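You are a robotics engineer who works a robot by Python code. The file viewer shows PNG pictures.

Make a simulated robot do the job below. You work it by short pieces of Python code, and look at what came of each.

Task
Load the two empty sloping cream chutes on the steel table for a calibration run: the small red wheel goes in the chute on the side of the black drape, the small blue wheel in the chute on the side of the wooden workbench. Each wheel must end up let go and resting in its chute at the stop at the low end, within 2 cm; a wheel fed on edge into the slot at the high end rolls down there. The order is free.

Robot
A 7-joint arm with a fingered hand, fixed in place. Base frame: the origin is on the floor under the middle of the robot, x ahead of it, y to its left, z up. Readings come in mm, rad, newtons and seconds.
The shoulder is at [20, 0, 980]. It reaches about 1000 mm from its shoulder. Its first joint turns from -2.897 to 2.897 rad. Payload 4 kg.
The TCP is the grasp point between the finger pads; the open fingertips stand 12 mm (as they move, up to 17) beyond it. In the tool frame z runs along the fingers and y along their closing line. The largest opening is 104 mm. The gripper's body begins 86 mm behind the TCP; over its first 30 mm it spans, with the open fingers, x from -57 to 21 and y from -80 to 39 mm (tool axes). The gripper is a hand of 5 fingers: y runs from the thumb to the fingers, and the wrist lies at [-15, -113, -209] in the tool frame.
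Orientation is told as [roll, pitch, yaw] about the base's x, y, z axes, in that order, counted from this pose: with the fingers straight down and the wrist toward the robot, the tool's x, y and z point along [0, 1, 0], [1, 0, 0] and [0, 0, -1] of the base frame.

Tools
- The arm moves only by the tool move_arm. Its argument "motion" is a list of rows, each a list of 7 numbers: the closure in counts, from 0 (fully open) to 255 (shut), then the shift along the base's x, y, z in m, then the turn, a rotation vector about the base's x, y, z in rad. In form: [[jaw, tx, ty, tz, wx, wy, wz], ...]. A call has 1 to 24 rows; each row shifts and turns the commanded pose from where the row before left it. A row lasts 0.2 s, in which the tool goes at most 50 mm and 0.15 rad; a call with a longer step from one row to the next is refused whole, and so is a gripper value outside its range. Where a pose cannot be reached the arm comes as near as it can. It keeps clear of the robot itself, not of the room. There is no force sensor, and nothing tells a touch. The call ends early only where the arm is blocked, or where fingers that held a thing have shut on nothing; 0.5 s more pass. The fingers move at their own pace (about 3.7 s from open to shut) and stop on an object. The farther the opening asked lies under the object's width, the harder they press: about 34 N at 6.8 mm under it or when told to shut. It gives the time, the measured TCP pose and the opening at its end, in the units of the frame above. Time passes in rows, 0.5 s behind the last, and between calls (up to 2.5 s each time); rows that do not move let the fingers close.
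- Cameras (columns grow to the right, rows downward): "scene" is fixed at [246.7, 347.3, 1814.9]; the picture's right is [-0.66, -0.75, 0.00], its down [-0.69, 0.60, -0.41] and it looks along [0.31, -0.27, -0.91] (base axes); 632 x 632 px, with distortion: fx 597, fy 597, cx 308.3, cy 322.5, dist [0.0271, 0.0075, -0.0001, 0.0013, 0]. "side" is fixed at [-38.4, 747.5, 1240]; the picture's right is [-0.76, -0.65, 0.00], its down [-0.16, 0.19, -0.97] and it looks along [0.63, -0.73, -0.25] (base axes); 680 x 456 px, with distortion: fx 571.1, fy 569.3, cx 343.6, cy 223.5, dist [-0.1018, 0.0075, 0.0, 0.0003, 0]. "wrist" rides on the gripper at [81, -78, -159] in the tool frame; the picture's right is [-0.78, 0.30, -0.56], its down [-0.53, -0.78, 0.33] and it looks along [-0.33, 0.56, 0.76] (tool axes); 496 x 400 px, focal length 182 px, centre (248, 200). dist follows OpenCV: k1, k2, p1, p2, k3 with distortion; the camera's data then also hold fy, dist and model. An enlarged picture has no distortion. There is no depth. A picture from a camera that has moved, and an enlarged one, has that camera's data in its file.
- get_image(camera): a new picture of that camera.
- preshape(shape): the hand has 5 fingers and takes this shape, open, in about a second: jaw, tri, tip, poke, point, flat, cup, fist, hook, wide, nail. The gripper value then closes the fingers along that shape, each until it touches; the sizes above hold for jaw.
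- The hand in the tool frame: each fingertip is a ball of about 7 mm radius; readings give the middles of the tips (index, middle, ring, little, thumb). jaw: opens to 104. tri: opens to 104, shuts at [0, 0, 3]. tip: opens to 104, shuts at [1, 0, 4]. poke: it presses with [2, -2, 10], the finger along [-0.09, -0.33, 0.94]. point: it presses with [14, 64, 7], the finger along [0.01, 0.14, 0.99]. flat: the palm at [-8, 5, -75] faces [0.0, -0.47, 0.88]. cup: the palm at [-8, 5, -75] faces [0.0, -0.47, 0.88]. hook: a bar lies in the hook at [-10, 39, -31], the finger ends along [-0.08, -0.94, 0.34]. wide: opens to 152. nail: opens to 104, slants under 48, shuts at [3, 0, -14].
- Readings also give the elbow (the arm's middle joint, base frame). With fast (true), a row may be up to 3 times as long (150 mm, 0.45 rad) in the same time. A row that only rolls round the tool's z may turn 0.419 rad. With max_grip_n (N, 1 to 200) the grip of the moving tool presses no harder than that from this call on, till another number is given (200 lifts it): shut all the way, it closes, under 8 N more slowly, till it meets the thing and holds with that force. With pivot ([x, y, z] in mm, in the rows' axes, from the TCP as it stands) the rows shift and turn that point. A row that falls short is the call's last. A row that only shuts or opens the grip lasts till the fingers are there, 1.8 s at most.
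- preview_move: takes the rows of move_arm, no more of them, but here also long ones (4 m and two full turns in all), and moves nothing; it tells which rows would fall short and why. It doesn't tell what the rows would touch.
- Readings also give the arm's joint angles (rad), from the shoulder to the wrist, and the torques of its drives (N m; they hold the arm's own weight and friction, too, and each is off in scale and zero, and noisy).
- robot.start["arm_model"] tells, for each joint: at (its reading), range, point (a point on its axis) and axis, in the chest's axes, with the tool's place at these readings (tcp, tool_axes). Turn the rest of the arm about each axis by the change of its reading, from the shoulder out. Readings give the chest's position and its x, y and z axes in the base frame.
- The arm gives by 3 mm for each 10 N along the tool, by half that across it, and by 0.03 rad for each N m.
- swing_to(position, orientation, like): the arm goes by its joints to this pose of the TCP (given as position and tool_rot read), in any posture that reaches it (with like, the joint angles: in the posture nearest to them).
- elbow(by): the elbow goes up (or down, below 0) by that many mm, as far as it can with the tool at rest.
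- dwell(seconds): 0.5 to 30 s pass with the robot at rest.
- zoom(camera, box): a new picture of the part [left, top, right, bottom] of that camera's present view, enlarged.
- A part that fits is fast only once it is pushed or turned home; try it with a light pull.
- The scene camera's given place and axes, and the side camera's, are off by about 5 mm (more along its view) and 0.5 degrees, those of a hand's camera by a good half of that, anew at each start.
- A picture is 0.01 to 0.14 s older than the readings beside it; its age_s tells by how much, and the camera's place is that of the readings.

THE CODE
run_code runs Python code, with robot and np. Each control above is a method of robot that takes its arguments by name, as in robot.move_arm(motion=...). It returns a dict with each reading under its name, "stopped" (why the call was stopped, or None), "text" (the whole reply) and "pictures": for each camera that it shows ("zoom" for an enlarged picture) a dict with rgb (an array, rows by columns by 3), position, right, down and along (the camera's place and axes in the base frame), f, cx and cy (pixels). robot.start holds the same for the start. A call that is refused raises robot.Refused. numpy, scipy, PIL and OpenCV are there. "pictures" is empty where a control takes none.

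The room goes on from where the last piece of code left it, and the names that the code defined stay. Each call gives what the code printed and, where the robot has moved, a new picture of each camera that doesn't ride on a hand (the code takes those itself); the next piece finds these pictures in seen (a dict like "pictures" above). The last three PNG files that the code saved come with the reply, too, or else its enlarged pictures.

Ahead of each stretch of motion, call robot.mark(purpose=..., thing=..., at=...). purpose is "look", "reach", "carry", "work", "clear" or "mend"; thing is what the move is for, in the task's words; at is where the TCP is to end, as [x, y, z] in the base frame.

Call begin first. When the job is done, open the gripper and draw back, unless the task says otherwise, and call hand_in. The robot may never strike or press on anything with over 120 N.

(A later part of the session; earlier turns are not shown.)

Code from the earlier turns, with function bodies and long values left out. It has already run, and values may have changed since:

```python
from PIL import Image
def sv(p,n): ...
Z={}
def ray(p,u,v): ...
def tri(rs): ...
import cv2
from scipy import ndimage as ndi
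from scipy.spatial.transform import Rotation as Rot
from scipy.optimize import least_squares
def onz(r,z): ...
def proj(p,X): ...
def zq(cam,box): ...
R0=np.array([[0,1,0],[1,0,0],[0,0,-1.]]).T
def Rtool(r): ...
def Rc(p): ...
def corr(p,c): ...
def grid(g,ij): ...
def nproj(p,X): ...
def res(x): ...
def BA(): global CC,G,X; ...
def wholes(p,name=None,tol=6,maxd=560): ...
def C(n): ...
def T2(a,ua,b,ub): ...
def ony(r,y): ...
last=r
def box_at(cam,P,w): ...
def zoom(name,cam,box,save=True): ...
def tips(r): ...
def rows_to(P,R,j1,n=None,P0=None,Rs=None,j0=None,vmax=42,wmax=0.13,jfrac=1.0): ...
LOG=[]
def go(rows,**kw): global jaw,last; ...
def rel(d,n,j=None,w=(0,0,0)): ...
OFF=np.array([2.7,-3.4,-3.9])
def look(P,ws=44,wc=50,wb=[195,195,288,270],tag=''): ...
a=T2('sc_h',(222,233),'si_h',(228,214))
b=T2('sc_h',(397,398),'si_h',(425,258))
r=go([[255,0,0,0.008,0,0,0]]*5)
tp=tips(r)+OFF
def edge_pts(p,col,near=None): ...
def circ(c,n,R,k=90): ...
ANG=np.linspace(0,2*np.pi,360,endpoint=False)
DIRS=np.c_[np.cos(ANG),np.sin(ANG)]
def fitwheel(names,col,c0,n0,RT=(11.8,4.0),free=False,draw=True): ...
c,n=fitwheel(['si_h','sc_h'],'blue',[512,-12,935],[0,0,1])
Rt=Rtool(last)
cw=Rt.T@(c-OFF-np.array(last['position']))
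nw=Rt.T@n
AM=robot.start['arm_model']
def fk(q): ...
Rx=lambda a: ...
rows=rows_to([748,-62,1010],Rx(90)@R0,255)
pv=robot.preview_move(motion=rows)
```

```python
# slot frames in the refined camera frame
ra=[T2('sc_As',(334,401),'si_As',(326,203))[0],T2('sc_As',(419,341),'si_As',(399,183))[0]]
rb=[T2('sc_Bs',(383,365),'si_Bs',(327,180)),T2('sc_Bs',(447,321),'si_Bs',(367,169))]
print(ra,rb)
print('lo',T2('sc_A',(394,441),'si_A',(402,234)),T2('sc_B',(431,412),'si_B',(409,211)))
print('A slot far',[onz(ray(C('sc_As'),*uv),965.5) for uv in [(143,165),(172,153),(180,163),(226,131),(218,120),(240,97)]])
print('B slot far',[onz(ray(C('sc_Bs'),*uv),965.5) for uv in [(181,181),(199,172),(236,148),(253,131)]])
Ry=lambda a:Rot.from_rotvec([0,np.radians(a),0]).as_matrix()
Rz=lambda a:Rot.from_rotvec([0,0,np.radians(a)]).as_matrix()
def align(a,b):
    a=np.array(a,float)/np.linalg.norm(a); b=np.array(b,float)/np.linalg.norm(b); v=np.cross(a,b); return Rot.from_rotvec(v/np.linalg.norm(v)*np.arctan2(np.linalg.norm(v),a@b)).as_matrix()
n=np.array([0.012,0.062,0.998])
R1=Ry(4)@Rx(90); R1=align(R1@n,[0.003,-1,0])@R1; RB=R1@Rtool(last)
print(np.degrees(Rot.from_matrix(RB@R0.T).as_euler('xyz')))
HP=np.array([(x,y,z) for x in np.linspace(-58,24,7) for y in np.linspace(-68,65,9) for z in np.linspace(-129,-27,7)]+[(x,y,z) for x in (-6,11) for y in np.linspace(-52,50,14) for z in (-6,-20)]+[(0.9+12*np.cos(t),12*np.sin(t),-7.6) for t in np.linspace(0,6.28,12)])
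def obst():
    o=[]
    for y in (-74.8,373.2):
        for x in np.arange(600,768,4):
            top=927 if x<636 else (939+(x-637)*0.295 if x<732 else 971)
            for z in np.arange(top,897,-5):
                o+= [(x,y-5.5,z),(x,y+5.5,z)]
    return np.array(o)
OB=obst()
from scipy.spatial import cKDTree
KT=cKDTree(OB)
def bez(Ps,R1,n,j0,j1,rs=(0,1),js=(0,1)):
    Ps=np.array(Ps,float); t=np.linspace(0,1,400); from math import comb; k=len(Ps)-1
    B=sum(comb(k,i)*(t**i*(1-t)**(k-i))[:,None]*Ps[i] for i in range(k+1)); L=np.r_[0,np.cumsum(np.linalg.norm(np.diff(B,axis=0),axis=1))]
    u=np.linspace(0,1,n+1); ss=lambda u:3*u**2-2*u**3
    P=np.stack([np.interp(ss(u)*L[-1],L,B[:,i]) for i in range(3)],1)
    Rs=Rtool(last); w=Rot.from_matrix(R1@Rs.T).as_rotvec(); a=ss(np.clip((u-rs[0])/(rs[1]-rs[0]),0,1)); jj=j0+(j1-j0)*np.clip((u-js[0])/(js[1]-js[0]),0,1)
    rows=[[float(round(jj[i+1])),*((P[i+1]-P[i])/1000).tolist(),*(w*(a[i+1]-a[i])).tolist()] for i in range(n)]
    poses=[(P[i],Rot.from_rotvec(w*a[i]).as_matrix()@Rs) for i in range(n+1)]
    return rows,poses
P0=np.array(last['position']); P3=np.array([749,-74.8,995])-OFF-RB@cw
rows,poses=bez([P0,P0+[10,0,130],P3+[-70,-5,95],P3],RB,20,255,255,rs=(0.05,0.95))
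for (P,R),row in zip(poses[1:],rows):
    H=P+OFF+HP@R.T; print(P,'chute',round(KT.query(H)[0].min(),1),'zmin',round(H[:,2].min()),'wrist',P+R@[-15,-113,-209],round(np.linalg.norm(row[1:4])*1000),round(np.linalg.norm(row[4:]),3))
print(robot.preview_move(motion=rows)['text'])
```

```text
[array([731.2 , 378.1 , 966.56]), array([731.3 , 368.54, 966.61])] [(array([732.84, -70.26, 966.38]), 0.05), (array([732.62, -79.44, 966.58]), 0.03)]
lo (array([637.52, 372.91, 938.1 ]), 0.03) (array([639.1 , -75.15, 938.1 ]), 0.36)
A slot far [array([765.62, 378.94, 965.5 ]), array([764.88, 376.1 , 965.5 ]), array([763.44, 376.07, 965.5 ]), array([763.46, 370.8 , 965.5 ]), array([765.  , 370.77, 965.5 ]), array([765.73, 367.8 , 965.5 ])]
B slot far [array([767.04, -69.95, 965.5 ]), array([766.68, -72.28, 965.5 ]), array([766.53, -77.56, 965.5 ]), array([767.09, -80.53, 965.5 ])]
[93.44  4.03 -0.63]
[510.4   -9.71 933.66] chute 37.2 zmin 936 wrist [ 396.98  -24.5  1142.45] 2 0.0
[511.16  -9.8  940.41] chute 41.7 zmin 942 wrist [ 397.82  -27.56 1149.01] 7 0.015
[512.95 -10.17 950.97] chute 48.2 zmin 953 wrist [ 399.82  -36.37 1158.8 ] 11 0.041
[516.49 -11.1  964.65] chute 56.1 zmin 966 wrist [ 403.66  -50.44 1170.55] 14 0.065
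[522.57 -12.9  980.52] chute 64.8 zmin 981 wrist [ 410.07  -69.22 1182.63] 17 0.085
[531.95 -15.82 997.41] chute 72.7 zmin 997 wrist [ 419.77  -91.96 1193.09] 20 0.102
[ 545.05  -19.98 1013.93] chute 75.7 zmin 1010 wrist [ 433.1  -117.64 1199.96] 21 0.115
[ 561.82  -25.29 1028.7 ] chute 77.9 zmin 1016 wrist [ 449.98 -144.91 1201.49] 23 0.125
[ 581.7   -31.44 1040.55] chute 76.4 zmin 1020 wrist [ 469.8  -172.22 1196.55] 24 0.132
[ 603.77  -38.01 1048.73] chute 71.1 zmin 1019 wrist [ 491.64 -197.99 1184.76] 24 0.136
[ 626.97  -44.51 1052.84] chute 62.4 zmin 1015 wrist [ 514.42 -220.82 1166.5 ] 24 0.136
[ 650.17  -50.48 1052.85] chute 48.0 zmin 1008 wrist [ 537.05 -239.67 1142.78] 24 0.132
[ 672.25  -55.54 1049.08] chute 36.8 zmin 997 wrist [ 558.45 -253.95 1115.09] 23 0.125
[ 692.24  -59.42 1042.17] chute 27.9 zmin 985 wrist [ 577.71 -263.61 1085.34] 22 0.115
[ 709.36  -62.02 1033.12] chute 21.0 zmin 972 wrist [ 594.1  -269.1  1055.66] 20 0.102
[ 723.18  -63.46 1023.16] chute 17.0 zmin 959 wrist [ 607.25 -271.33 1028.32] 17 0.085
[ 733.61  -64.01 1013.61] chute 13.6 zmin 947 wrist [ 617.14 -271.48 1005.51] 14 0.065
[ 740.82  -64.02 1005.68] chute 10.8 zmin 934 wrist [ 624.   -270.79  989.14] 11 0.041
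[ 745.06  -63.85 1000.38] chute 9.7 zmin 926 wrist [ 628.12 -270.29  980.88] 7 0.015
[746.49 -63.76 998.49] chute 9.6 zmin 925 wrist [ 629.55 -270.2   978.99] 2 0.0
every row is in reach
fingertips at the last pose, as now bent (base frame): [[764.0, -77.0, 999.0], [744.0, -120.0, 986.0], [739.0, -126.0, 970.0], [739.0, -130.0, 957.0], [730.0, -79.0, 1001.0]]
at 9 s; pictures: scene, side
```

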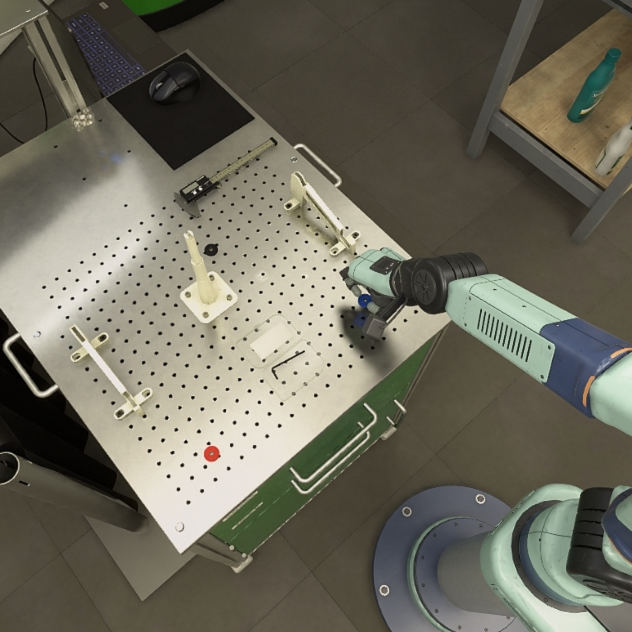

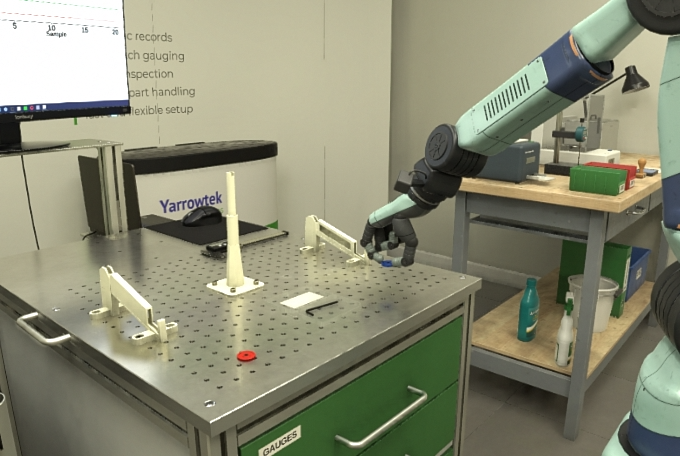

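```python
robot.mark(purpose='carry',thing='small blue wheel',at=P3.round().tolist())
r=go(rows)
cp=np.array(r['position'])+OFF+Rtool(r)@cw; print(cp)
look(cp-[0,0,8],ws=60,wc=50)
```

```text
t: 13.1
position: [747.5, -63.7, 998.3]
tool_rot: [1.633, 0.068, -0.011]
grip_width: 17.7
shape: nail
fingertips: [[3.9, 15.9, -13.3], [-8.5, -2.5, -56.3], [-25.0, -4.9, -64.0], [-37.6, -5.3, -69.4], [1.6, -17.7, -14.1]]
joint angles: [0.333, 1.082, -0.176, 0.998, 1.833, 1.436, -0.412]
joint torques: [0.22, -25.96, 0.39, -9.06, 1.5, 0.39, 0.05]
elbow: [334.6, -110.2, 1156.9]
joints allow a turn about the tool's z of: [1.396, -1.222]
chest position: [-0.6, 0.1, 979.5]
chest axes: [[1.0, 0.0, 0.0], [0.0, 1.0, 0.0], [0.0, 0.0, 1.0]]
stopped None
[750.01 -74.74 994.8 ]
at 13 s; pictures: scene, side, si_h.png, sc_h.png, w_h.png
```

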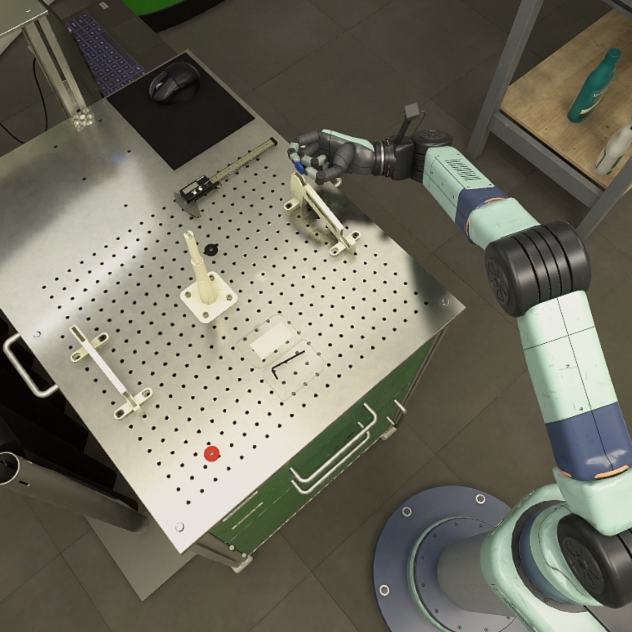

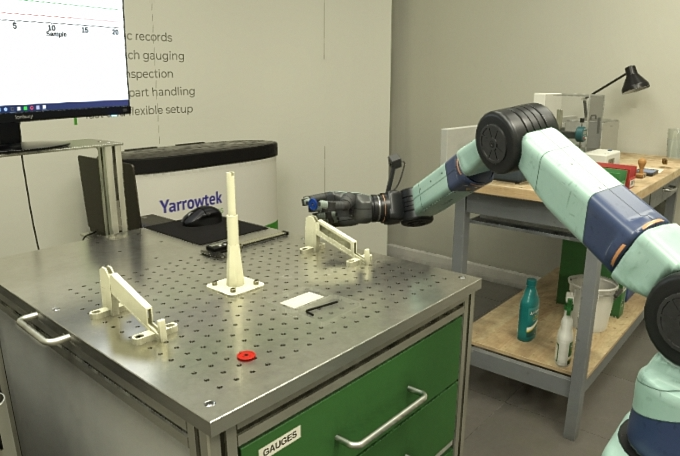

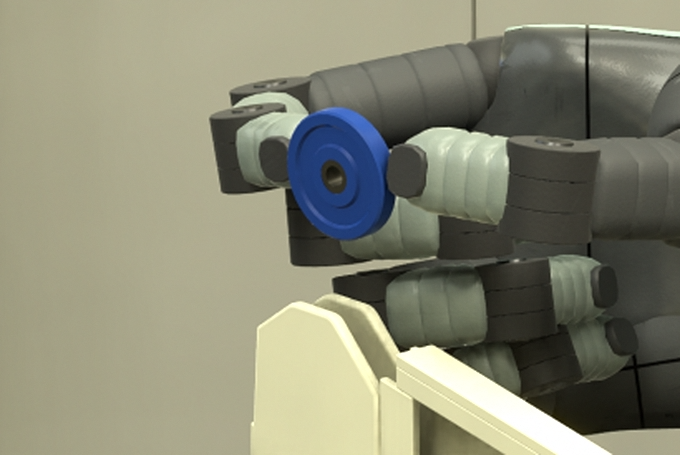

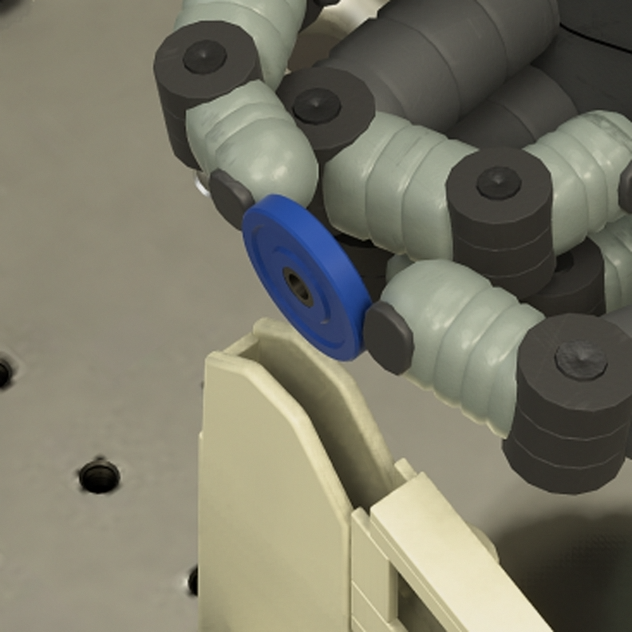

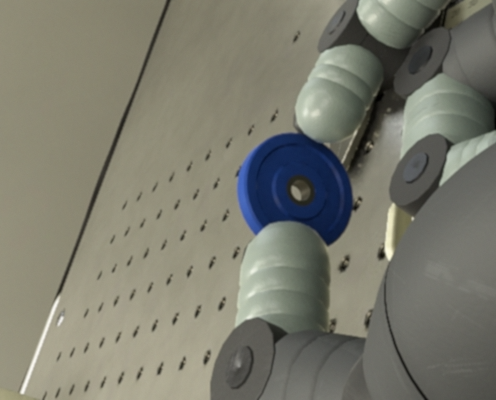

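```python
c,n=fitwheel(['si_h','sc_h'],'blue',cp,[0,-1,0],free=True,draw=False)
c,n=fitwheel(['si_h','sc_h'],'blue',cp,[0,-1,0])
print('hub',T2('sc_h',(298,287),'si_h',(334,177)))
print('index ball',T2('sc_h',(271,176),'si_h',(285,151)),'thumb',T2('sc_h',(432,313),'si_h',(432,168)))
print('slot corner',T2('sc_h',(205,360),'si_h',(258,326)))
print('B slot far',[onz(ray(C('sc_h'),*uv),965.5) for uv in [(205,359),(217,352),(244,335),(257,321)]])
zoom('sc_arm','scene',[275,85,475,215])
```

```text
wheel [749.17 -73.49 996.83] n [0.0014, -0.997, 0.0776] R,T 11.82 3.59 rms 0.128 [143, 174]
wheel [749.18 -73.51 996.82] n [-0.0107, -0.9956, 0.0934] R,T 11.8 4.0 rms 0.131 [143, 174]
hub (array([749.04, -71.5 , 996.52]), 0.05)
index ball (array([766.28, -79.15, 997.51]), 1.8) thumb (array([733.05, -80.78, 998.91]), 0.47)
slot corner (array([766.17, -68.91, 966.78]), 0.02)
B slot far [array([767.07, -69.65, 965.5 ]), array([766.91, -71.68, 965.5 ]), array([766.7 , -76.39, 965.5 ]), array([767.36, -79.31, 965.5 ])]
at 13 s; pictures: fit_si_h.png, fit_sc_h.png, sc_arm.png
```

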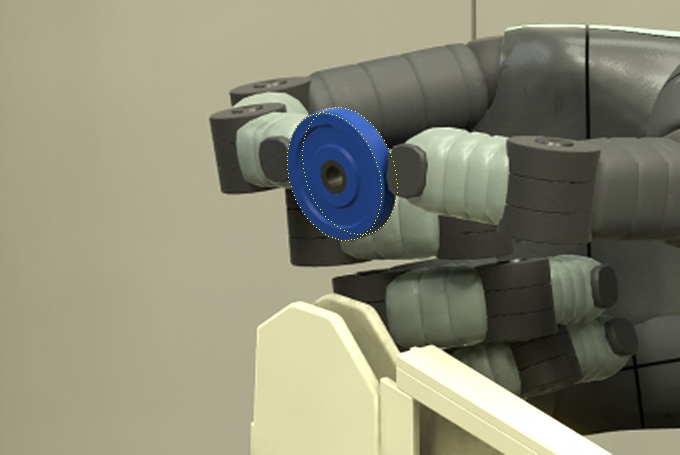

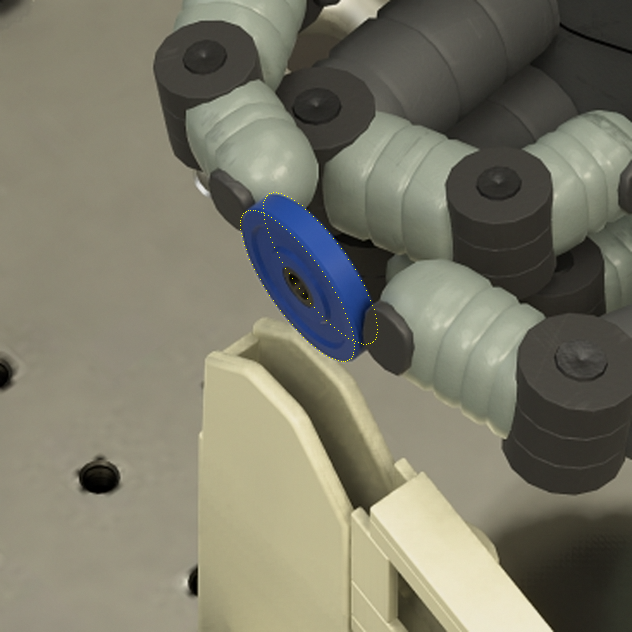

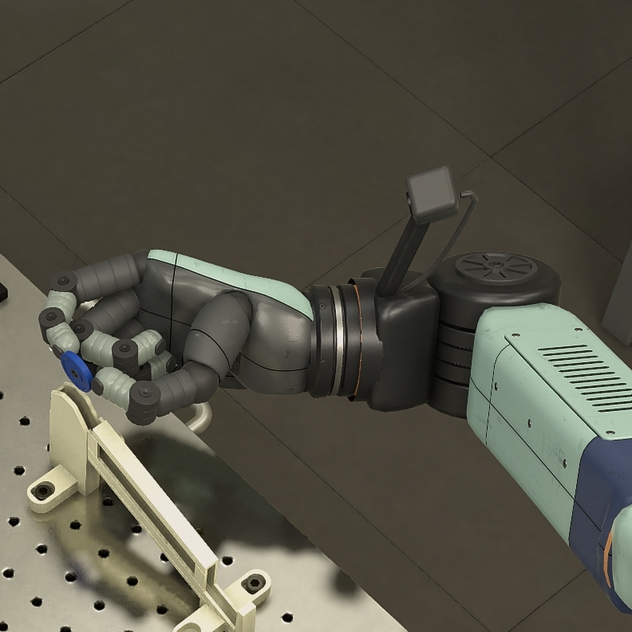

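```python
def overlay(nm,y0,x0):
    im=Z[nm]['rgb'].copy(); p=C(nm)
    def L(Ps,col):
        Ps=np.array(Ps,float)
        for a,b in zip(Ps[:-1],Ps[1:]):
            for u,v in proj(p,np.linspace(a,b,int(np.linalg.norm(a-b)*1.5)+2)): cv2.circle(im,(int(round(u)),int(round(v))),1,col,-1)
    prof=[(34.4,940),(34.4,965.6),(26,971),(16,970.2),(5.2,959),(5.2,940)]
    L([(x0+x,y0+5.55,z) for x,z in prof],(255,0,0))
    L([(x0+x,y0-2.65,z) for x,z in prof[1:5]],(0,160,0))
    L([(x0+x,y0-5.55,z) for x,z in prof[1:5]],(255,0,0))
    L([(x0-30,y0+4.78-.09,957.5),(x0,y0+4.78,966.6),(x0,y0-4.78,966.6),(x0-30,y0-4.78-.09,957.5)],(0,0,255))
    Image.fromarray(im).save('ov_'+nm+'.png')
overlay('sc_Bs',-74.65,732.6); overlay('si_Bs',-74.65,732.6); overlay('sc_As',373.35,731.25)
```

```text
at 13 s; pictures: ov_sc_Bs.png, ov_si_Bs.png, ov_sc_As.png
```

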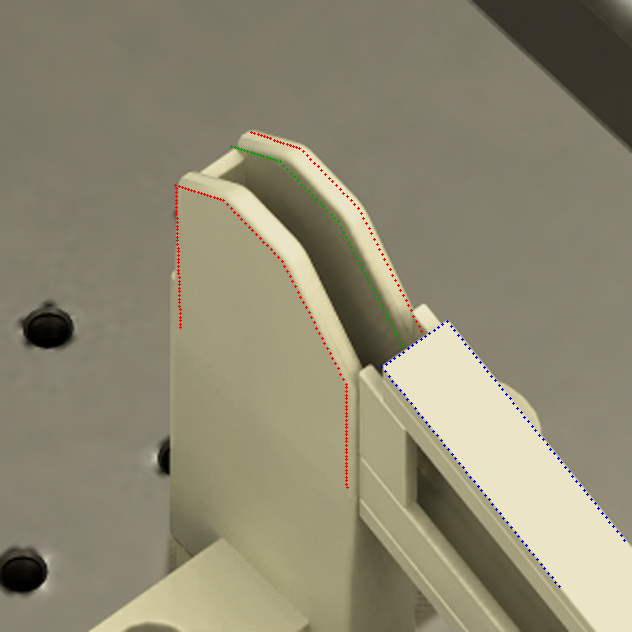

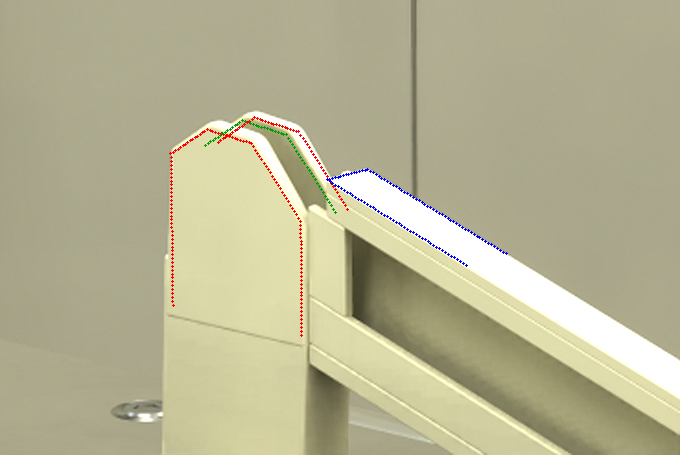

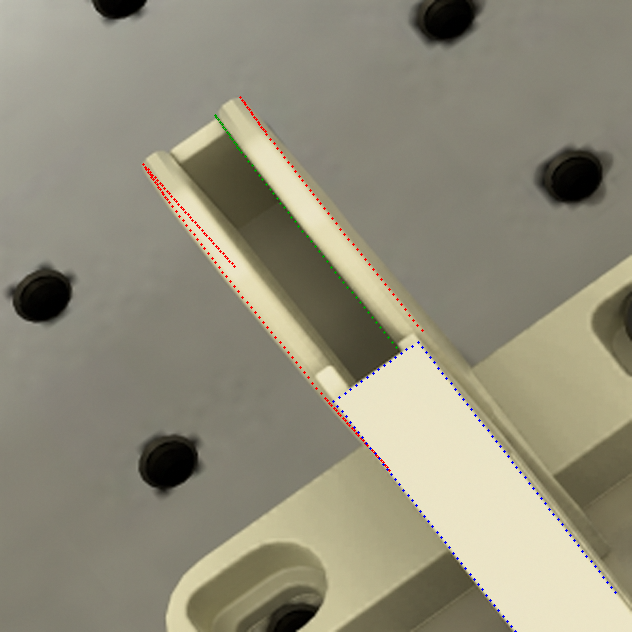

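```python
robot.mark(purpose='carry',thing='small blue wheel',at=[748,-65,987])
piv=(Rtool(last)@cw).tolist()
r=go(rel([0.5,-0.95,-11.3],4,w=(np.radians(3),0,0)),pivot=piv)
cp=c+[0.5,-1,-11.3]
look(cp-[0,0,6],ws=60,wc=50)
c1,n1=fitwheel(['si_h','sc_h'],'blue',cp,[0,-1,0],RT=(11.8,3.8),draw=False)
```

```text
t: 14.3
position: [748.0, -64.4, 986.3]
tool_rot: [1.686, 0.07, -0.003]
grip_width: 17.7
shape: nail
fingertips: [[3.9, 15.9, -13.3], [-8.5, -2.5, -56.3], [-25.0, -4.9, -64.0], [-37.6, -5.3, -69.4], [1.6, -17.7, -14.1]]
joint angles: [0.346, 1.119, -0.15, 0.986, 1.854, 1.452, -0.41]
joint torques: [0.04, -26.71, 0.6, -9.01, 1.58, 0.57, 0.0]
elbow: [339.2, -114.9, 1147.3]
joints allow a turn about the tool's z of: [1.396, -1.222]
chest position: [-0.6, 0.1, 979.5]
chest axes: [[1.0, 0.0, 0.0], [0.0, 1.0, 0.0], [0.0, 0.0, 1.0]]
stopped None
wheel [750.5  -73.92 985.28] n [0.0011, -0.9991, 0.0426] R,T 11.8 3.8 rms 0.176 [143, 172]
at 14 s; pictures: scene, side, si_h.png, sc_h.png, w_h.png
```

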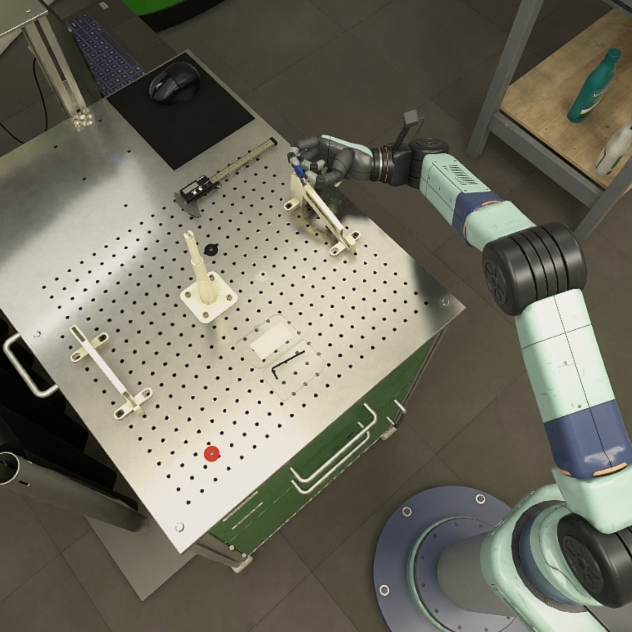

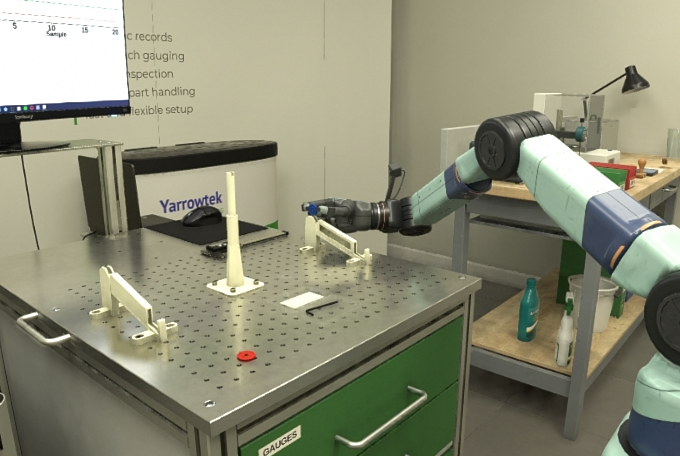

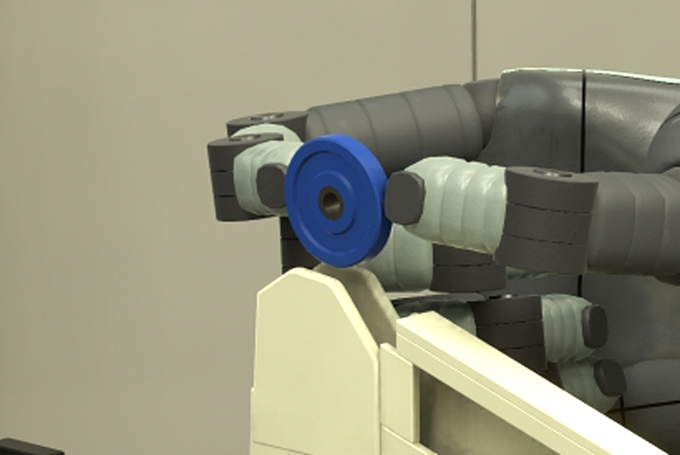

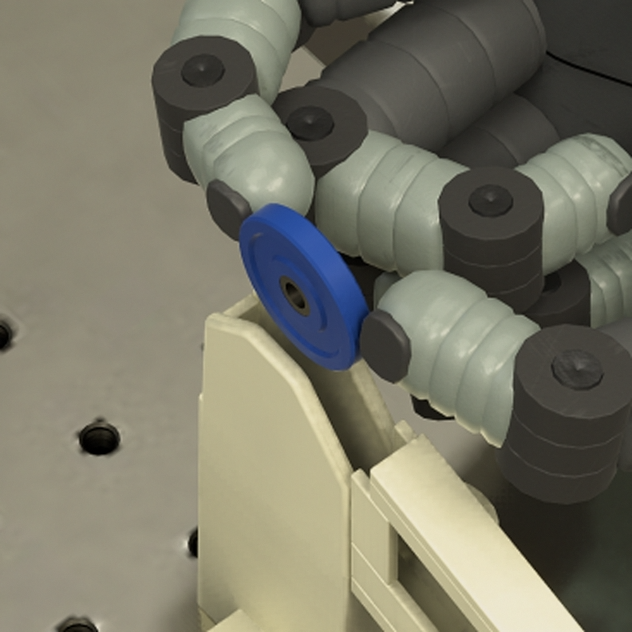

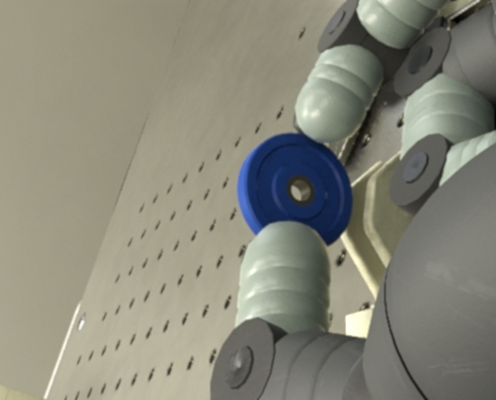

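```python
robot.mark(purpose='carry',thing='small blue wheel',at=[748,-65,976])
r=go(rel([-0.3,-0.45,-10.3],5))
cp=c1+[0,-.4,-10.3]
look(cp-[0,0,3],ws=60,wc=50)
c2,n2=fitwheel(['si_h','sc_h'],'blue',cp,[0,-1,0],RT=(11.8,3.8),draw=False)
```

```text
t: 15.5
position: [748.1, -63.9, 975.9]
tool_rot: [1.686, 0.068, -0.003]
grip_width: 17.7
shape: nail
fingertips: [[3.9, 15.9, -13.3], [-8.5, -2.5, -56.3], [-25.0, -4.9, -64.0], [-37.6, -5.3, -69.4], [1.6, -17.7, -14.1]]
joint angles: [0.335, 1.136, -0.171, 0.983, 1.874, 1.464, -0.422]
joint torques: [0.34, -25.84, 0.43, -8.07, 1.33, 0.58, -0.07]
elbow: [347.1, -113.5, 1140.4]
joints allow a turn about the tool's z of: [1.396, -1.222]
chest position: [-0.6, 0.1, 979.5]
chest axes: [[1.0, 0.0, 0.0], [0.0, 1.0, 0.0], [0.0, 0.0, 1.0]]
stopped None
wheel [750.71 -73.82 975.21] n [0.0032, -0.9981, 0.0619] R,T 11.8 3.8 rms 0.229 [93, 114]
at 16 s; pictures: scene, side, si_h.png, sc_h.png, w_h.png
```

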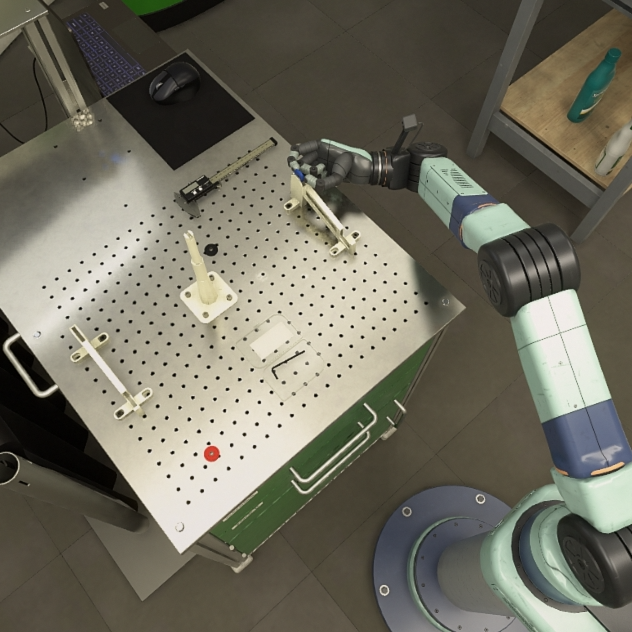

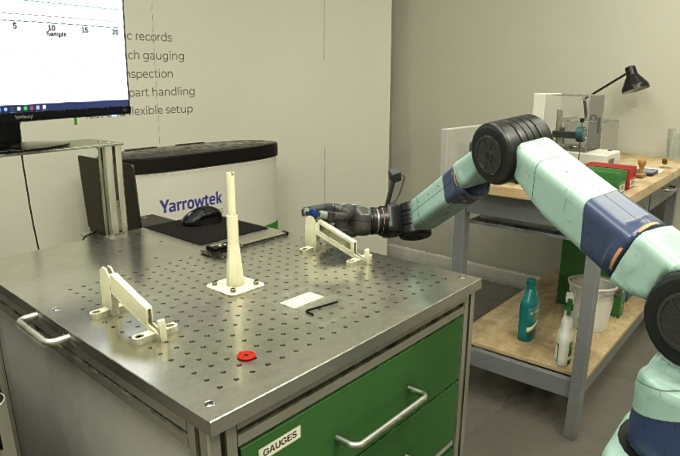

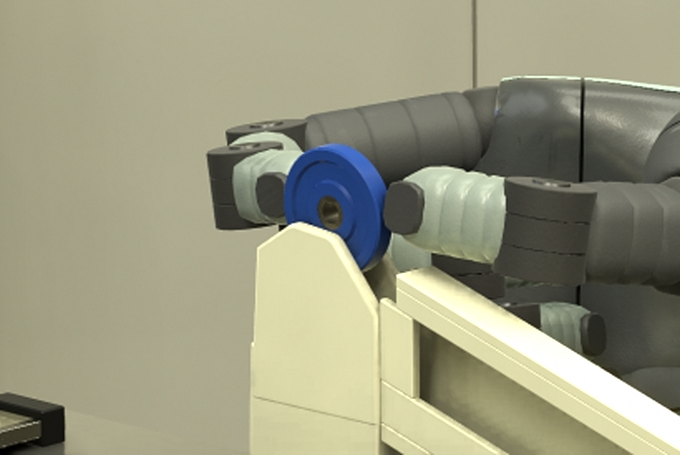

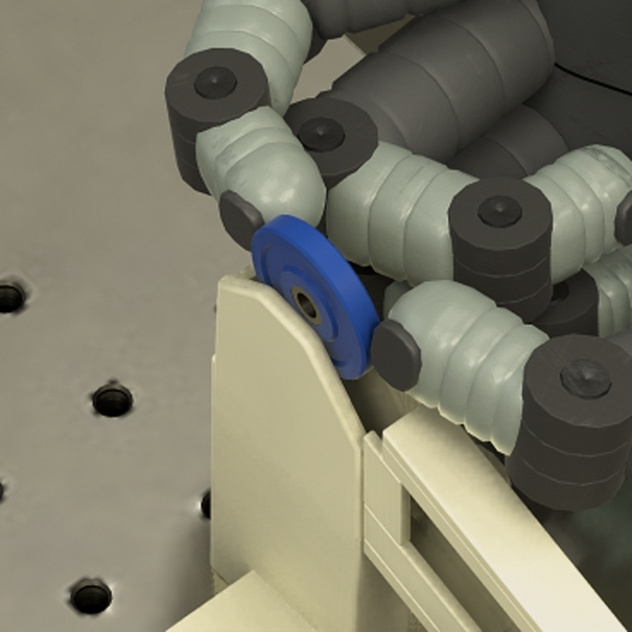

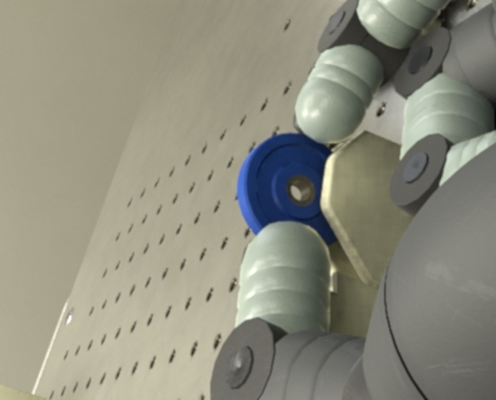

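```python
rB=last
zoom('sc_armB','scene',[280,100,460,220],save=False); zoom('si_armB','side',[295,155,465,265],save=False)
robot.mark(purpose='clear',thing='small blue wheel',at=[748,-64,976])
r=go([[169,0,0,0,0,0,0]])
zoom('si_B2','side',[290,195,390,275]); zoom('sc_B2','scene',[270,150,380,260])
```

```text
t: 16.9
position: [749.0, -64.5, 975.6]
tool_rot: [1.686, 0.07, -0.004]
grip_width: 35.3
shape: nail
fingertips: [[1.2, 24.1, -13.8], [-8.6, -4.5, -48.1], [-25.2, -6.7, -55.7], [-36.0, -7.6, -62.7], [2.3, -26.4, -14.8]]
joint angles: [0.335, 1.136, -0.171, 0.984, 1.874, 1.464, -0.422]
joint torques: [-0.05, -26.61, 0.3, -8.46, 1.46, 0.51, -0.05]
elbow: [346.3, -112.7, 1137.0]
joints allow a turn about the tool's z of: [1.396, -1.222]
chest position: [-0.6, 0.1, 979.5]
chest axes: [[1.0, 0.0, 0.0], [0.0, 1.0, 0.0], [0.0, 0.0, 1.0]]
stopped None
at 17 s; pictures: scene, side, si_B2.png, sc_B2.png
```

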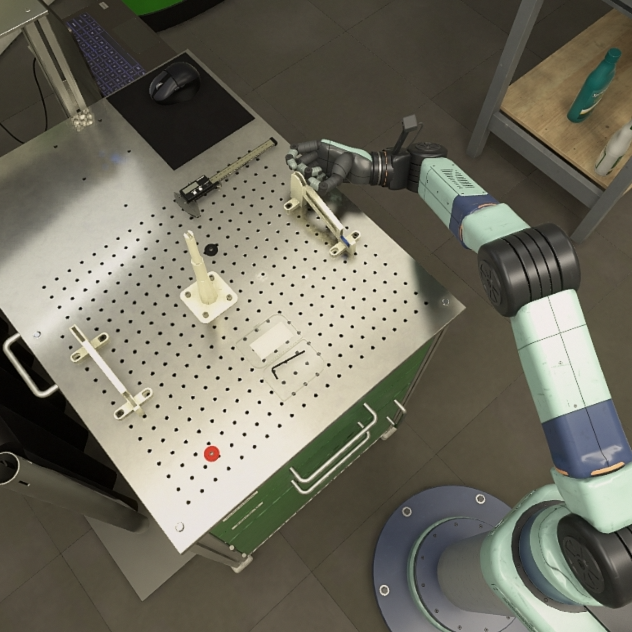

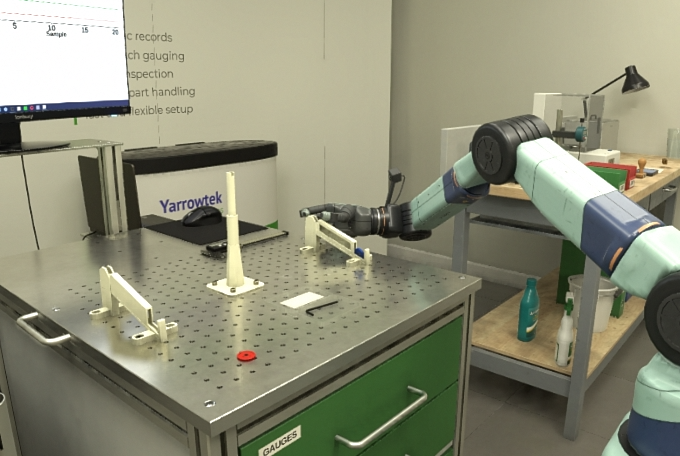

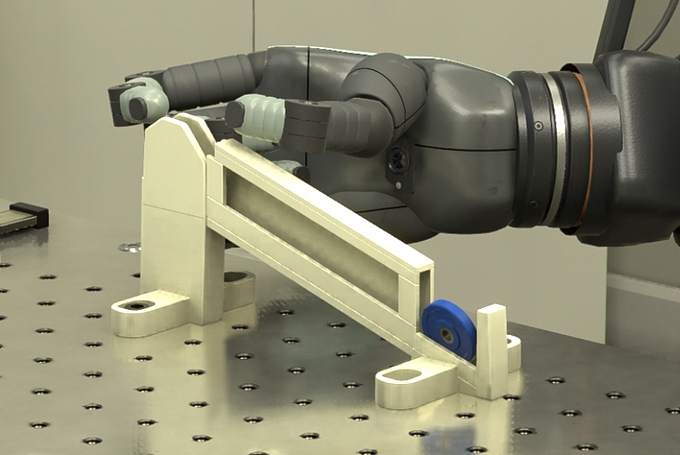

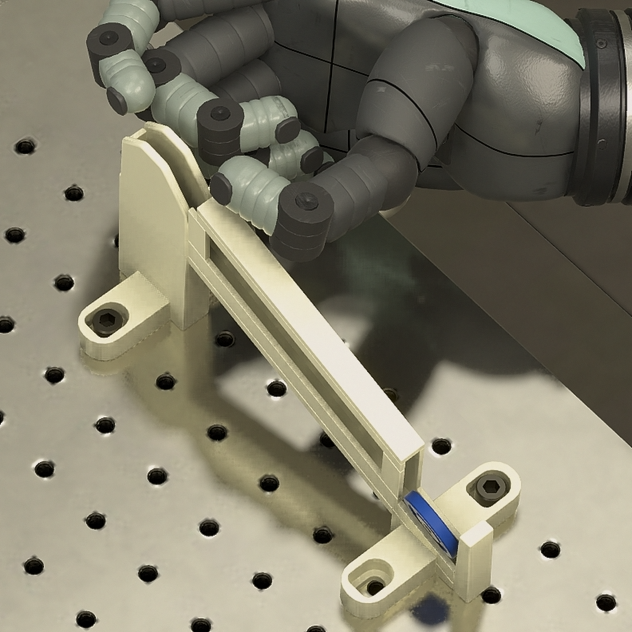

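```python
POST=T2('sc_post',(202,102),'si_post',(327,39))[0]; print(POST)
for uvs in [((315,45),(339,45)),((317,170),(344,170)),((316,176),(351,176)),((319,266),(356,266)),((314,390),(371,390))]:
    p=C('si_post'); dep=(POST-p['position'])[:2]; dep/=np.linalg.norm(dep); Q=[]
    for uv in uvs:
        o,d=ray(p,*uv); Q.append(o+d*((POST-o)[:2]@dep)/(d[:2]@dep))
    print('post z',round((Q[0][2]+Q[1][2])/2),'r',round(np.linalg.norm((Q[0]-Q[1])[:2])/2,1))
pts,ax,tcp,Rt=fk(last['joint angles']); print(tcp,last['position']); OFFB=np.array([750.7,-73.8,975.2])-(np.array(rB['position'])+Rtool(rB)@cw); print(OFFB)
pts=pts+(np.array(last['position'])-tcp)+OFFB; print(pts,ax)
zoom('sc_armB','scene',[330,100,470,220],save=False); zoom('si_armB','side',[335,160,455,250],save=False)
for nm in ('sc_armB','si_armB'):
    im=Z[nm]['rgb'].copy(); p=C(nm)
    def D(P,col):
        for u,v in proj(p,P): cv2.circle(im,(int(round(u)),int(round(v))),1,col,-1)
    W=pts[5]
    D(np.linspace(W-50*ax[5],W+50*ax[5],11),(255,0,0)); D(np.linspace(W,W+200*ax[6],21),(0,255,0)); D(np.linspace(W,W-150*ax[4],16),(0,0,255))
    D(circ(W+30*ax[5],ax[5],40),(255,255,0)); D(circ(W-30*ax[5],ax[5],40),(255,255,0)); D(circ(W+85*ax[6],ax[6],35),(0,255,255))
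    D(np.linspace([702.5,-276.7,897],[702.5,-276.7,1097],41),(255,0,255))
    Image.fromarray(im).save('ov_'+nm+'.png')
```

```text
[ 701.01  171.25 1096.64]
post z 1093 r 6.2
post z 1026 r 7.1
post z 1023 r 9.2
post z 973 r 9.8
post z 901 r 15.4
[747.82 -64.16 976.48] [749.0, -64.5, 975.6]
[ 2.75 -2.24 -0.69]
[[  23.33   -2.49  787.93]
 [  23.33   -2.49  977.93]
 [ 121.    -36.5  1025.95]
 [ 348.79 -115.88 1137.98]
 [ 440.45 -165.99 1075.9 ]
 [ 635.4  -272.54  943.92]
 [ 677.99 -217.12  947.41]] [[ 0.    0.   -1.  ]
 [ 0.33  0.94  0.  ]
 [ 0.86 -0.3   0.42]
 [ 0.39  0.91 -0.15]
 [ 0.75 -0.41 -0.51]
 [ 0.39 -0.35  0.85]
 [ 0.61  0.79  0.05]]
at 17 s; pictures: ov_sc_armB.png, ov_si_armB.png
```

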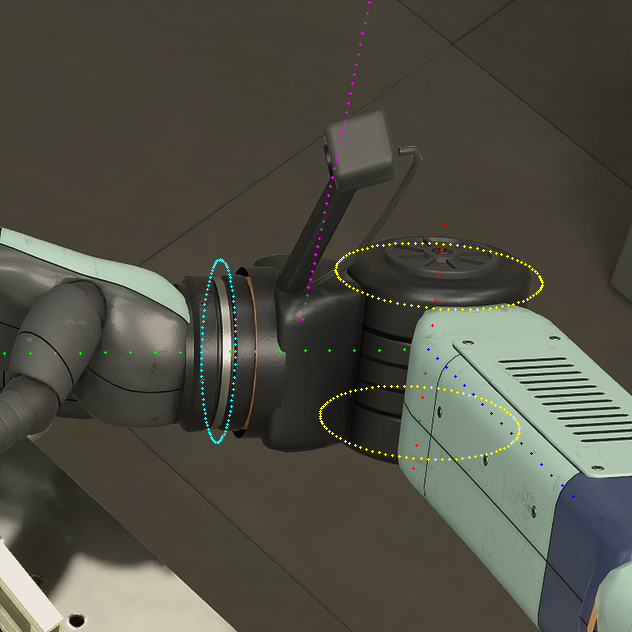

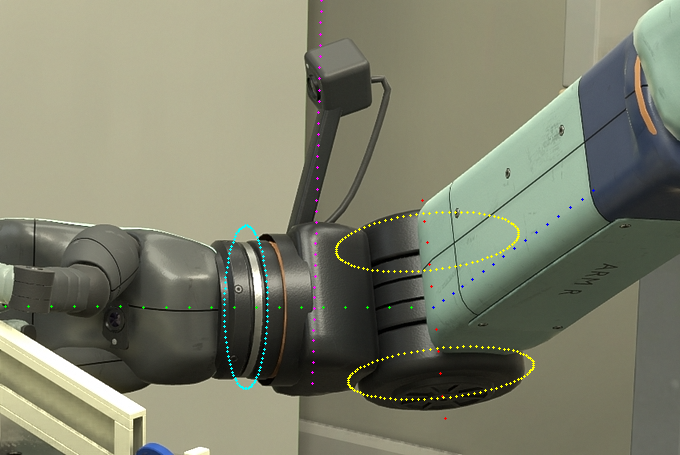

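```python
lo,hi=np.array(AM['range']).T
def swivel(pts):
    S,E,W=pts[1],pts[3],pts[5]; u=(W-S)/np.linalg.norm(W-S); up=np.array([0,0,1.])-u*u[2]; up/=np.linalg.norm(up); lf=np.cross(up,u); e=E-S
    return np.arctan2(e@lf,e@up)
print([round(float(np.degrees(swivel(fk(r['joint angles'])[0]))),1) for r in [robot.start]+LOG])
def ik(P,R,sw,q0):
    def f(q):
        pts,ax,t,Rt=fk(q); return np.r_[(t-P),300*Rot.from_matrix(Rt@R.T).as_rotvec(),100*(swivel(pts)-sw)]
    s=least_squares(f,np.clip(q0,lo+1e-3,hi-1e-3),bounds=(lo,hi)); return s.x,np.linalg.norm(s.fun)
PZ=np.arange(900,1097,3.); PP=np.c_[np.full(len(PZ),POST[0]),np.full(len(PZ),POST[1]),PZ]; PR=np.interp(PZ,[901,973,1024,1026,1097],[15.4,9.8,9.2,7.1,6.2])
def sd(q,rr): q=q+rr; return np.linalg.norm(np.maximum(q,0),axis=1)+np.minimum(q.max(1),0)-rr
def seg(P,a,b): t=np.clip((P-a)@(b-a)/((b-a)@(b-a)),0,1); return np.linalg.norm(P-a-t[:,None]*(b-a),axis=1)
def clear(q,off):
    pts,ax,t,Rt=fk(q); W=pts[5]+off; t=t+off; d=PP-W; a6,a7,a5=ax[5],ax[6],ax[4]; b=np.cross(a6,a7)
    h=d@a6; hous=sd(np.c_[np.linalg.norm(d-h[:,None]*a6,axis=1)-39,abs(h)-40],9)
    box=sd(np.c_[abs(d@a7-41)-27,abs(h)-34,abs(d@b)-34],10)
    ring=seg(PP,W+70*a7,W+170*a7)-35
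    fore=sd(np.c_[abs(d@a5+150)-150,abs(h)-35,abs(d@np.cross(a5,a6))-35],8)
    cam=t+Rt@np.array([85,-85,-168]); cm=seg(PP,W+60*a7,cam)-24
    tab=W[2]-(31*abs(a6[2])+30*np.sqrt(1-a6[2]**2)+9)-897
    return np.array([(hous-PR).min(),(box-PR).min(),(ring-PR).min(),(fore-PR).min(),(cm-PR).min(),tab,(np.linalg.norm(d,axis=1)-PR).min()])
print('phi th sw | housing box ring fore cam table centre')
for phi in (0,12,20,30,40):
  for th in (0,-8):
    for sw in (-40,0,40):
        R=Ry(th)@Rx(90-phi)@R0; P=np.array([747,373.35,976])-OFFB-R@cw
        q,e=ik(P,R,np.radians(sw),[-0.3,1,0,1.1,2.2,0.8,-0.7]); print(phi,th,sw,clear(q,OFFB).round(0),q.round(2),round(e,1))
```

```text
[-13.1, 7.5, 7.4, 7.2, 7.1, 8.9, 7.7, 8.9, 8.9]
phi th sw | housing box ring fore cam table centre
0 0 -40 [ 4.  0. 16. 36. 23. 14. 56.] [ 0.12  1.17  0.77  1.16  1.83  0.52 -1.12] 0.0
0 0 0 [ 5. -1. 16. 38. 23. 11. 56.] [-0.28  1.02 -0.    1.16  2.22  0.86 -0.86] 0.0
0 0 40 [ 9.  1. 16. 43. 23. 12. 56.] [-0.67  1.17 -0.77  1.16  2.62  1.11 -0.52] 0.0
0 -8 -40 [-0. -3. 14. 31. 20. -1. 52.] [ 0.11  1.19  0.76  1.14  1.88  0.61 -1.28] 0.0
0 -8 0 [ 1. -4. 14. 32. 20. -4. 52.] [-0.28  1.05 -0.    1.14  2.29  0.94 -1.02] 0.0
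0 -8 40 [ 5. -3. 14. 38. 20. -4. 52.] [-0.66  1.19 -0.76  1.14  2.71  1.16 -0.68] 0.0
12 0 -40 [ 6.  1. 17. 40. 24. 53. 58.] [ 0.12  1.1   0.8   1.16  1.54  0.33 -0.93] 0.0
12 0 0 [ 7.  1. 17. 42. 24. 54. 58.] [-0.28  0.96 -0.    1.16  2.    0.7  -0.79] 0.0
12 0 40 [10.  4. 17. 47. 24. 56. 58.] [-0.68  1.1  -0.8   1.16  2.39  1.01 -0.49] 0.0
12 -8 -40 [ 8.  3. 18. 41. 25. 39. 60.] [ 0.12  1.12  0.79  1.17  1.77  0.41 -1.28] 0.0
12 -8 0 [ 9.  2. 18. 43. 25. 37. 60.] [-0.28  0.97 -0.    1.17  2.14  0.76 -1.02] 0.0
12 -8 40 [12.  4. 18. 48. 25. 39. 60.] [-0.68  1.12 -0.79  1.17  2.52  1.04 -0.69] 0.0
20 0 -40 [11.  9. 21. 37. 28. 83. 59.] [ 0.12  1.07  0.82  1.14  1.12  0.23 -0.58] 0.0
20 0 0 [10.  7. 21. 44. 28. 82. 59.] [-0.29  0.92 -0.    1.14  1.8   0.6  -0.68] 0.0
20 0 40 [13. 11. 21. 51. 28. 84. 59.] [-0.69  1.07 -0.82  1.14  2.23  0.94 -0.45] 0.0
20 -8 -40 [13.  8. 22. 44. 30. 65. 65.] [ 0.13  1.08  0.81  1.18  1.62  0.27 -1.2 ] 0.0
20 -8 0 [13.  8. 22. 50. 30. 65. 65.] [-0.29  0.93 -0.    1.18  2.02  0.64 -0.98] 0.0
20 -8 40 [17. 11. 22. 56. 30. 68. 65.] [-0.71  1.08 -0.81  1.18  2.38  0.95 -0.67] 0.0
30 0 -40 [ 17.  14.  29.  39.  37. 114.  64.] [0.1  1.04 0.83 1.11 0.22 0.21 0.22] 0.0
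30 0 0 [ 17.  20.  29.  41.  37. 116.  64.] [-0.31  0.89 -0.    1.11  1.48  0.5  -0.47] 0.0
30 0 40 [ 20.  21.  29.  52.  37. 117.  64.] [-0.71  1.04 -0.83  1.11  2.    0.86 -0.37] 0.0
30 -8 -40 [ 27.  26.  31.  44.  40. 101.  74.] [ 0.11  1.04  0.84  1.17  0.98  0.12 -0.64] 0.0
30 -8 0 [24. 22. 31. 53. 40. 99. 74.] [-0.31  0.88 -0.    1.17  1.79  0.49 -0.87] 0.0
30 -8 40 [ 27.  26.  31.  63.  40. 101.  74.] [-0.73  1.04 -0.84  1.17  2.19  0.84 -0.62] 0.0
40 0 -40 [ 21.  27.  43.  38.  50. 149.  71.] [ 0.06  1.01  0.84  1.05 -0.37  0.33  0.72] 0.0
40 0 0 [ 28.  27.  43.  50.  50. 145.  71.] [-0.33  0.87 -0.    1.05  1.05  0.46 -0.15] 0.0
40 0 40 [ 31.  29.  43.  60.  50. 145.  71.] [-0.72  1.01 -0.84  1.05  1.75  0.8  -0.25] 0.0
40 -8 -40 [ 34.  39.  46.  50.  55. 135.  84.] [ 0.08  1.    0.85  1.14 -0.53  0.16  0.79] 0.0
40 -8 0 [ 41.  42.  46.  59.  55. 130.  84.] [-0.34  0.85 -0.    1.14  1.43  0.37 -0.6 ] 0.0
40 -8 40 [ 43.  40.  46.  71.  55. 130.  84.] [-0.76  1.   -0.85  1.14  1.95  0.74 -0.52] 0.0
at 17 s; pictures: none, as the robot has not moved
```

```python
RED=T2('sc_red',(310,310),'si_red',(334,211))[0]-[0,0,2]; print(RED)
RP=Rz(5)@Rx(-35)@R0; gp=np.array([2.3,-0.5,-7.8]); OFFR=np.array([2.7,-4,-4.])
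P0=np.array(last['position']); P3=RED+[0,-1,14]-OFFR-RP@gp; print(P3)
rows,poses=bez([P0,P0+[-10,-25,150],[520,60,1120],P3+[0,0,130],P3],RP,24,169,169)
HP2=HP[:-12]
for (P,R),row in zip(poses[1:],rows):
    H=P+OFF+HP2@R.T; print(P,'chute',round(KT.query(H)[0].min(),1),'post',round(cKDTree(PP).query(H)[0].min()),'zmin',round(H[:,2].min()),'wrist',P+R@[-15,-113,-209],round(np.linalg.norm(row[1:4])*1000),round(np.linalg.norm(row[4:]),3))
print(robot.preview_move(motion=rows)['text'])
```

```text
[485.56 327.86 899.24]
[483.92 324.57 912.17]
[748.76 -64.99 978.69] chute 4.8 post 245 zmin 899 wrist [ 632.64 -270.84  950.07] 3 0.012
[747.65 -66.12 987.59] chute 7.6 post 246 zmin 913 wrist [ 631.97 -273.03  965.67] 9 0.034
[ 744.55  -66.91 1001.63] chute 15.8 post 247 zmin 934 wrist [ 629.53 -275.05  990.45] 14 0.054
[ 737.72  -65.68 1019.55] chute 18.3 post 246 zmin 955 wrist [ 623.55 -274.55 1022.79] 19 0.072
[ 725.6   -60.26 1038.91] chute 20.5 post 239 zmin 978 wrist [ 612.38 -268.63 1059.8 ] 23 0.088
[ 708.11  -49.14 1056.58] chute 32.3 post 227 zmin 1000 wrist [ 595.88 -255.   1097.79] 27 0.102
[ 686.78  -32.3  1070.37] chute 48.0 post 209 zmin 1019 wrist [ 575.48 -232.94 1133.89] 30 0.114
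[ 663.44  -10.62 1079.67] chute 63.9 post 186 zmin 1035 wrist [ 552.96 -202.74 1166.62] 33 0.124
[ 639.51   14.9  1084.71] chute 84.3 post 158 zmin 1047 wrist [ 529.64 -165.06 1195.26] 35 0.132
[ 615.95   43.36 1085.9 ] chute 110.6 post 132 zmin 1057 wrist [ 506.43 -120.69 1219.19] 37 0.138
[ 593.45   73.96 1083.63] chute 137.1 post 108 zmin 1063 wrist [ 483.98  -70.64 1237.84] 38 0.142
[ 572.52  105.92 1078.25] chute 163.9 post 87 zmin 1067 wrist [ 462.76  -16.15 1250.66] 39 0.144
[ 553.52  138.49 1070.04] chute 191.6 post 83 zmin 1069 wrist [ 443.15   41.31 1257.26] 39 0.144
[ 536.72  170.88 1059.26] chute 219.9 post 97 zmin 1059 wrist [ 425.45  100.07 1257.46] 38 0.142
[ 522.29  202.29 1046.13] chute 200.5 post 110 zmin 1047 wrist [ 409.87  158.31 1251.32] 37 0.138
[ 510.33  231.86 1030.86] chute 168.7 post 120 zmin 1032 wrist [ 396.58  214.21 1239.24] 35 0.132
[ 500.85  258.67 1013.71] chute 138.2 post 134 zmin 1014 wrist [ 385.65  265.91 1221.92] 33 0.124
[493.77 281.73 995.02] chute 109.0 post 150 zmin 994 wrist [ 377.11  311.68 1200.38] 31 0.114
[488.93 300.09 975.43] chute 84.5 post 165 zmin 973 wrist [ 370.87  349.95 1176.05] 27 0.102
[486.02 313.01 955.99] chute 66.1 post 177 zmin 953 wrist [ 366.68  379.56 1150.93] 24 0.088
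[484.58 320.5  938.34] chute 55.5 post 185 zmin 934 wrist [ 364.16  400.29 1127.57] 19 0.072
[484.05 323.7  924.31] chute 52.1 post 190 zmin 920 wrist [ 362.81  413.12 1108.64] 14 0.054
[483.92 324.51 915.3 ] chute 52.0 post 191 zmin 910 wrist [ 362.16  419.83 1096.31] 9 0.034
[483.92 324.57 912.17] chute 52.0 post 192 zmin 907 wrist [ 361.97  421.91 1091.98] 3 0.012
every row is in reach
fingertips at the last pose, as now bent (base frame): [[508.0, 336.0, 924.0], [478.0, 344.0, 958.0], [475.0, 335.0, 974.0], [475.0, 330.0, 986.0], [457.0, 332.0, 924.0]]
at 17 s; pictures: scene, side
```

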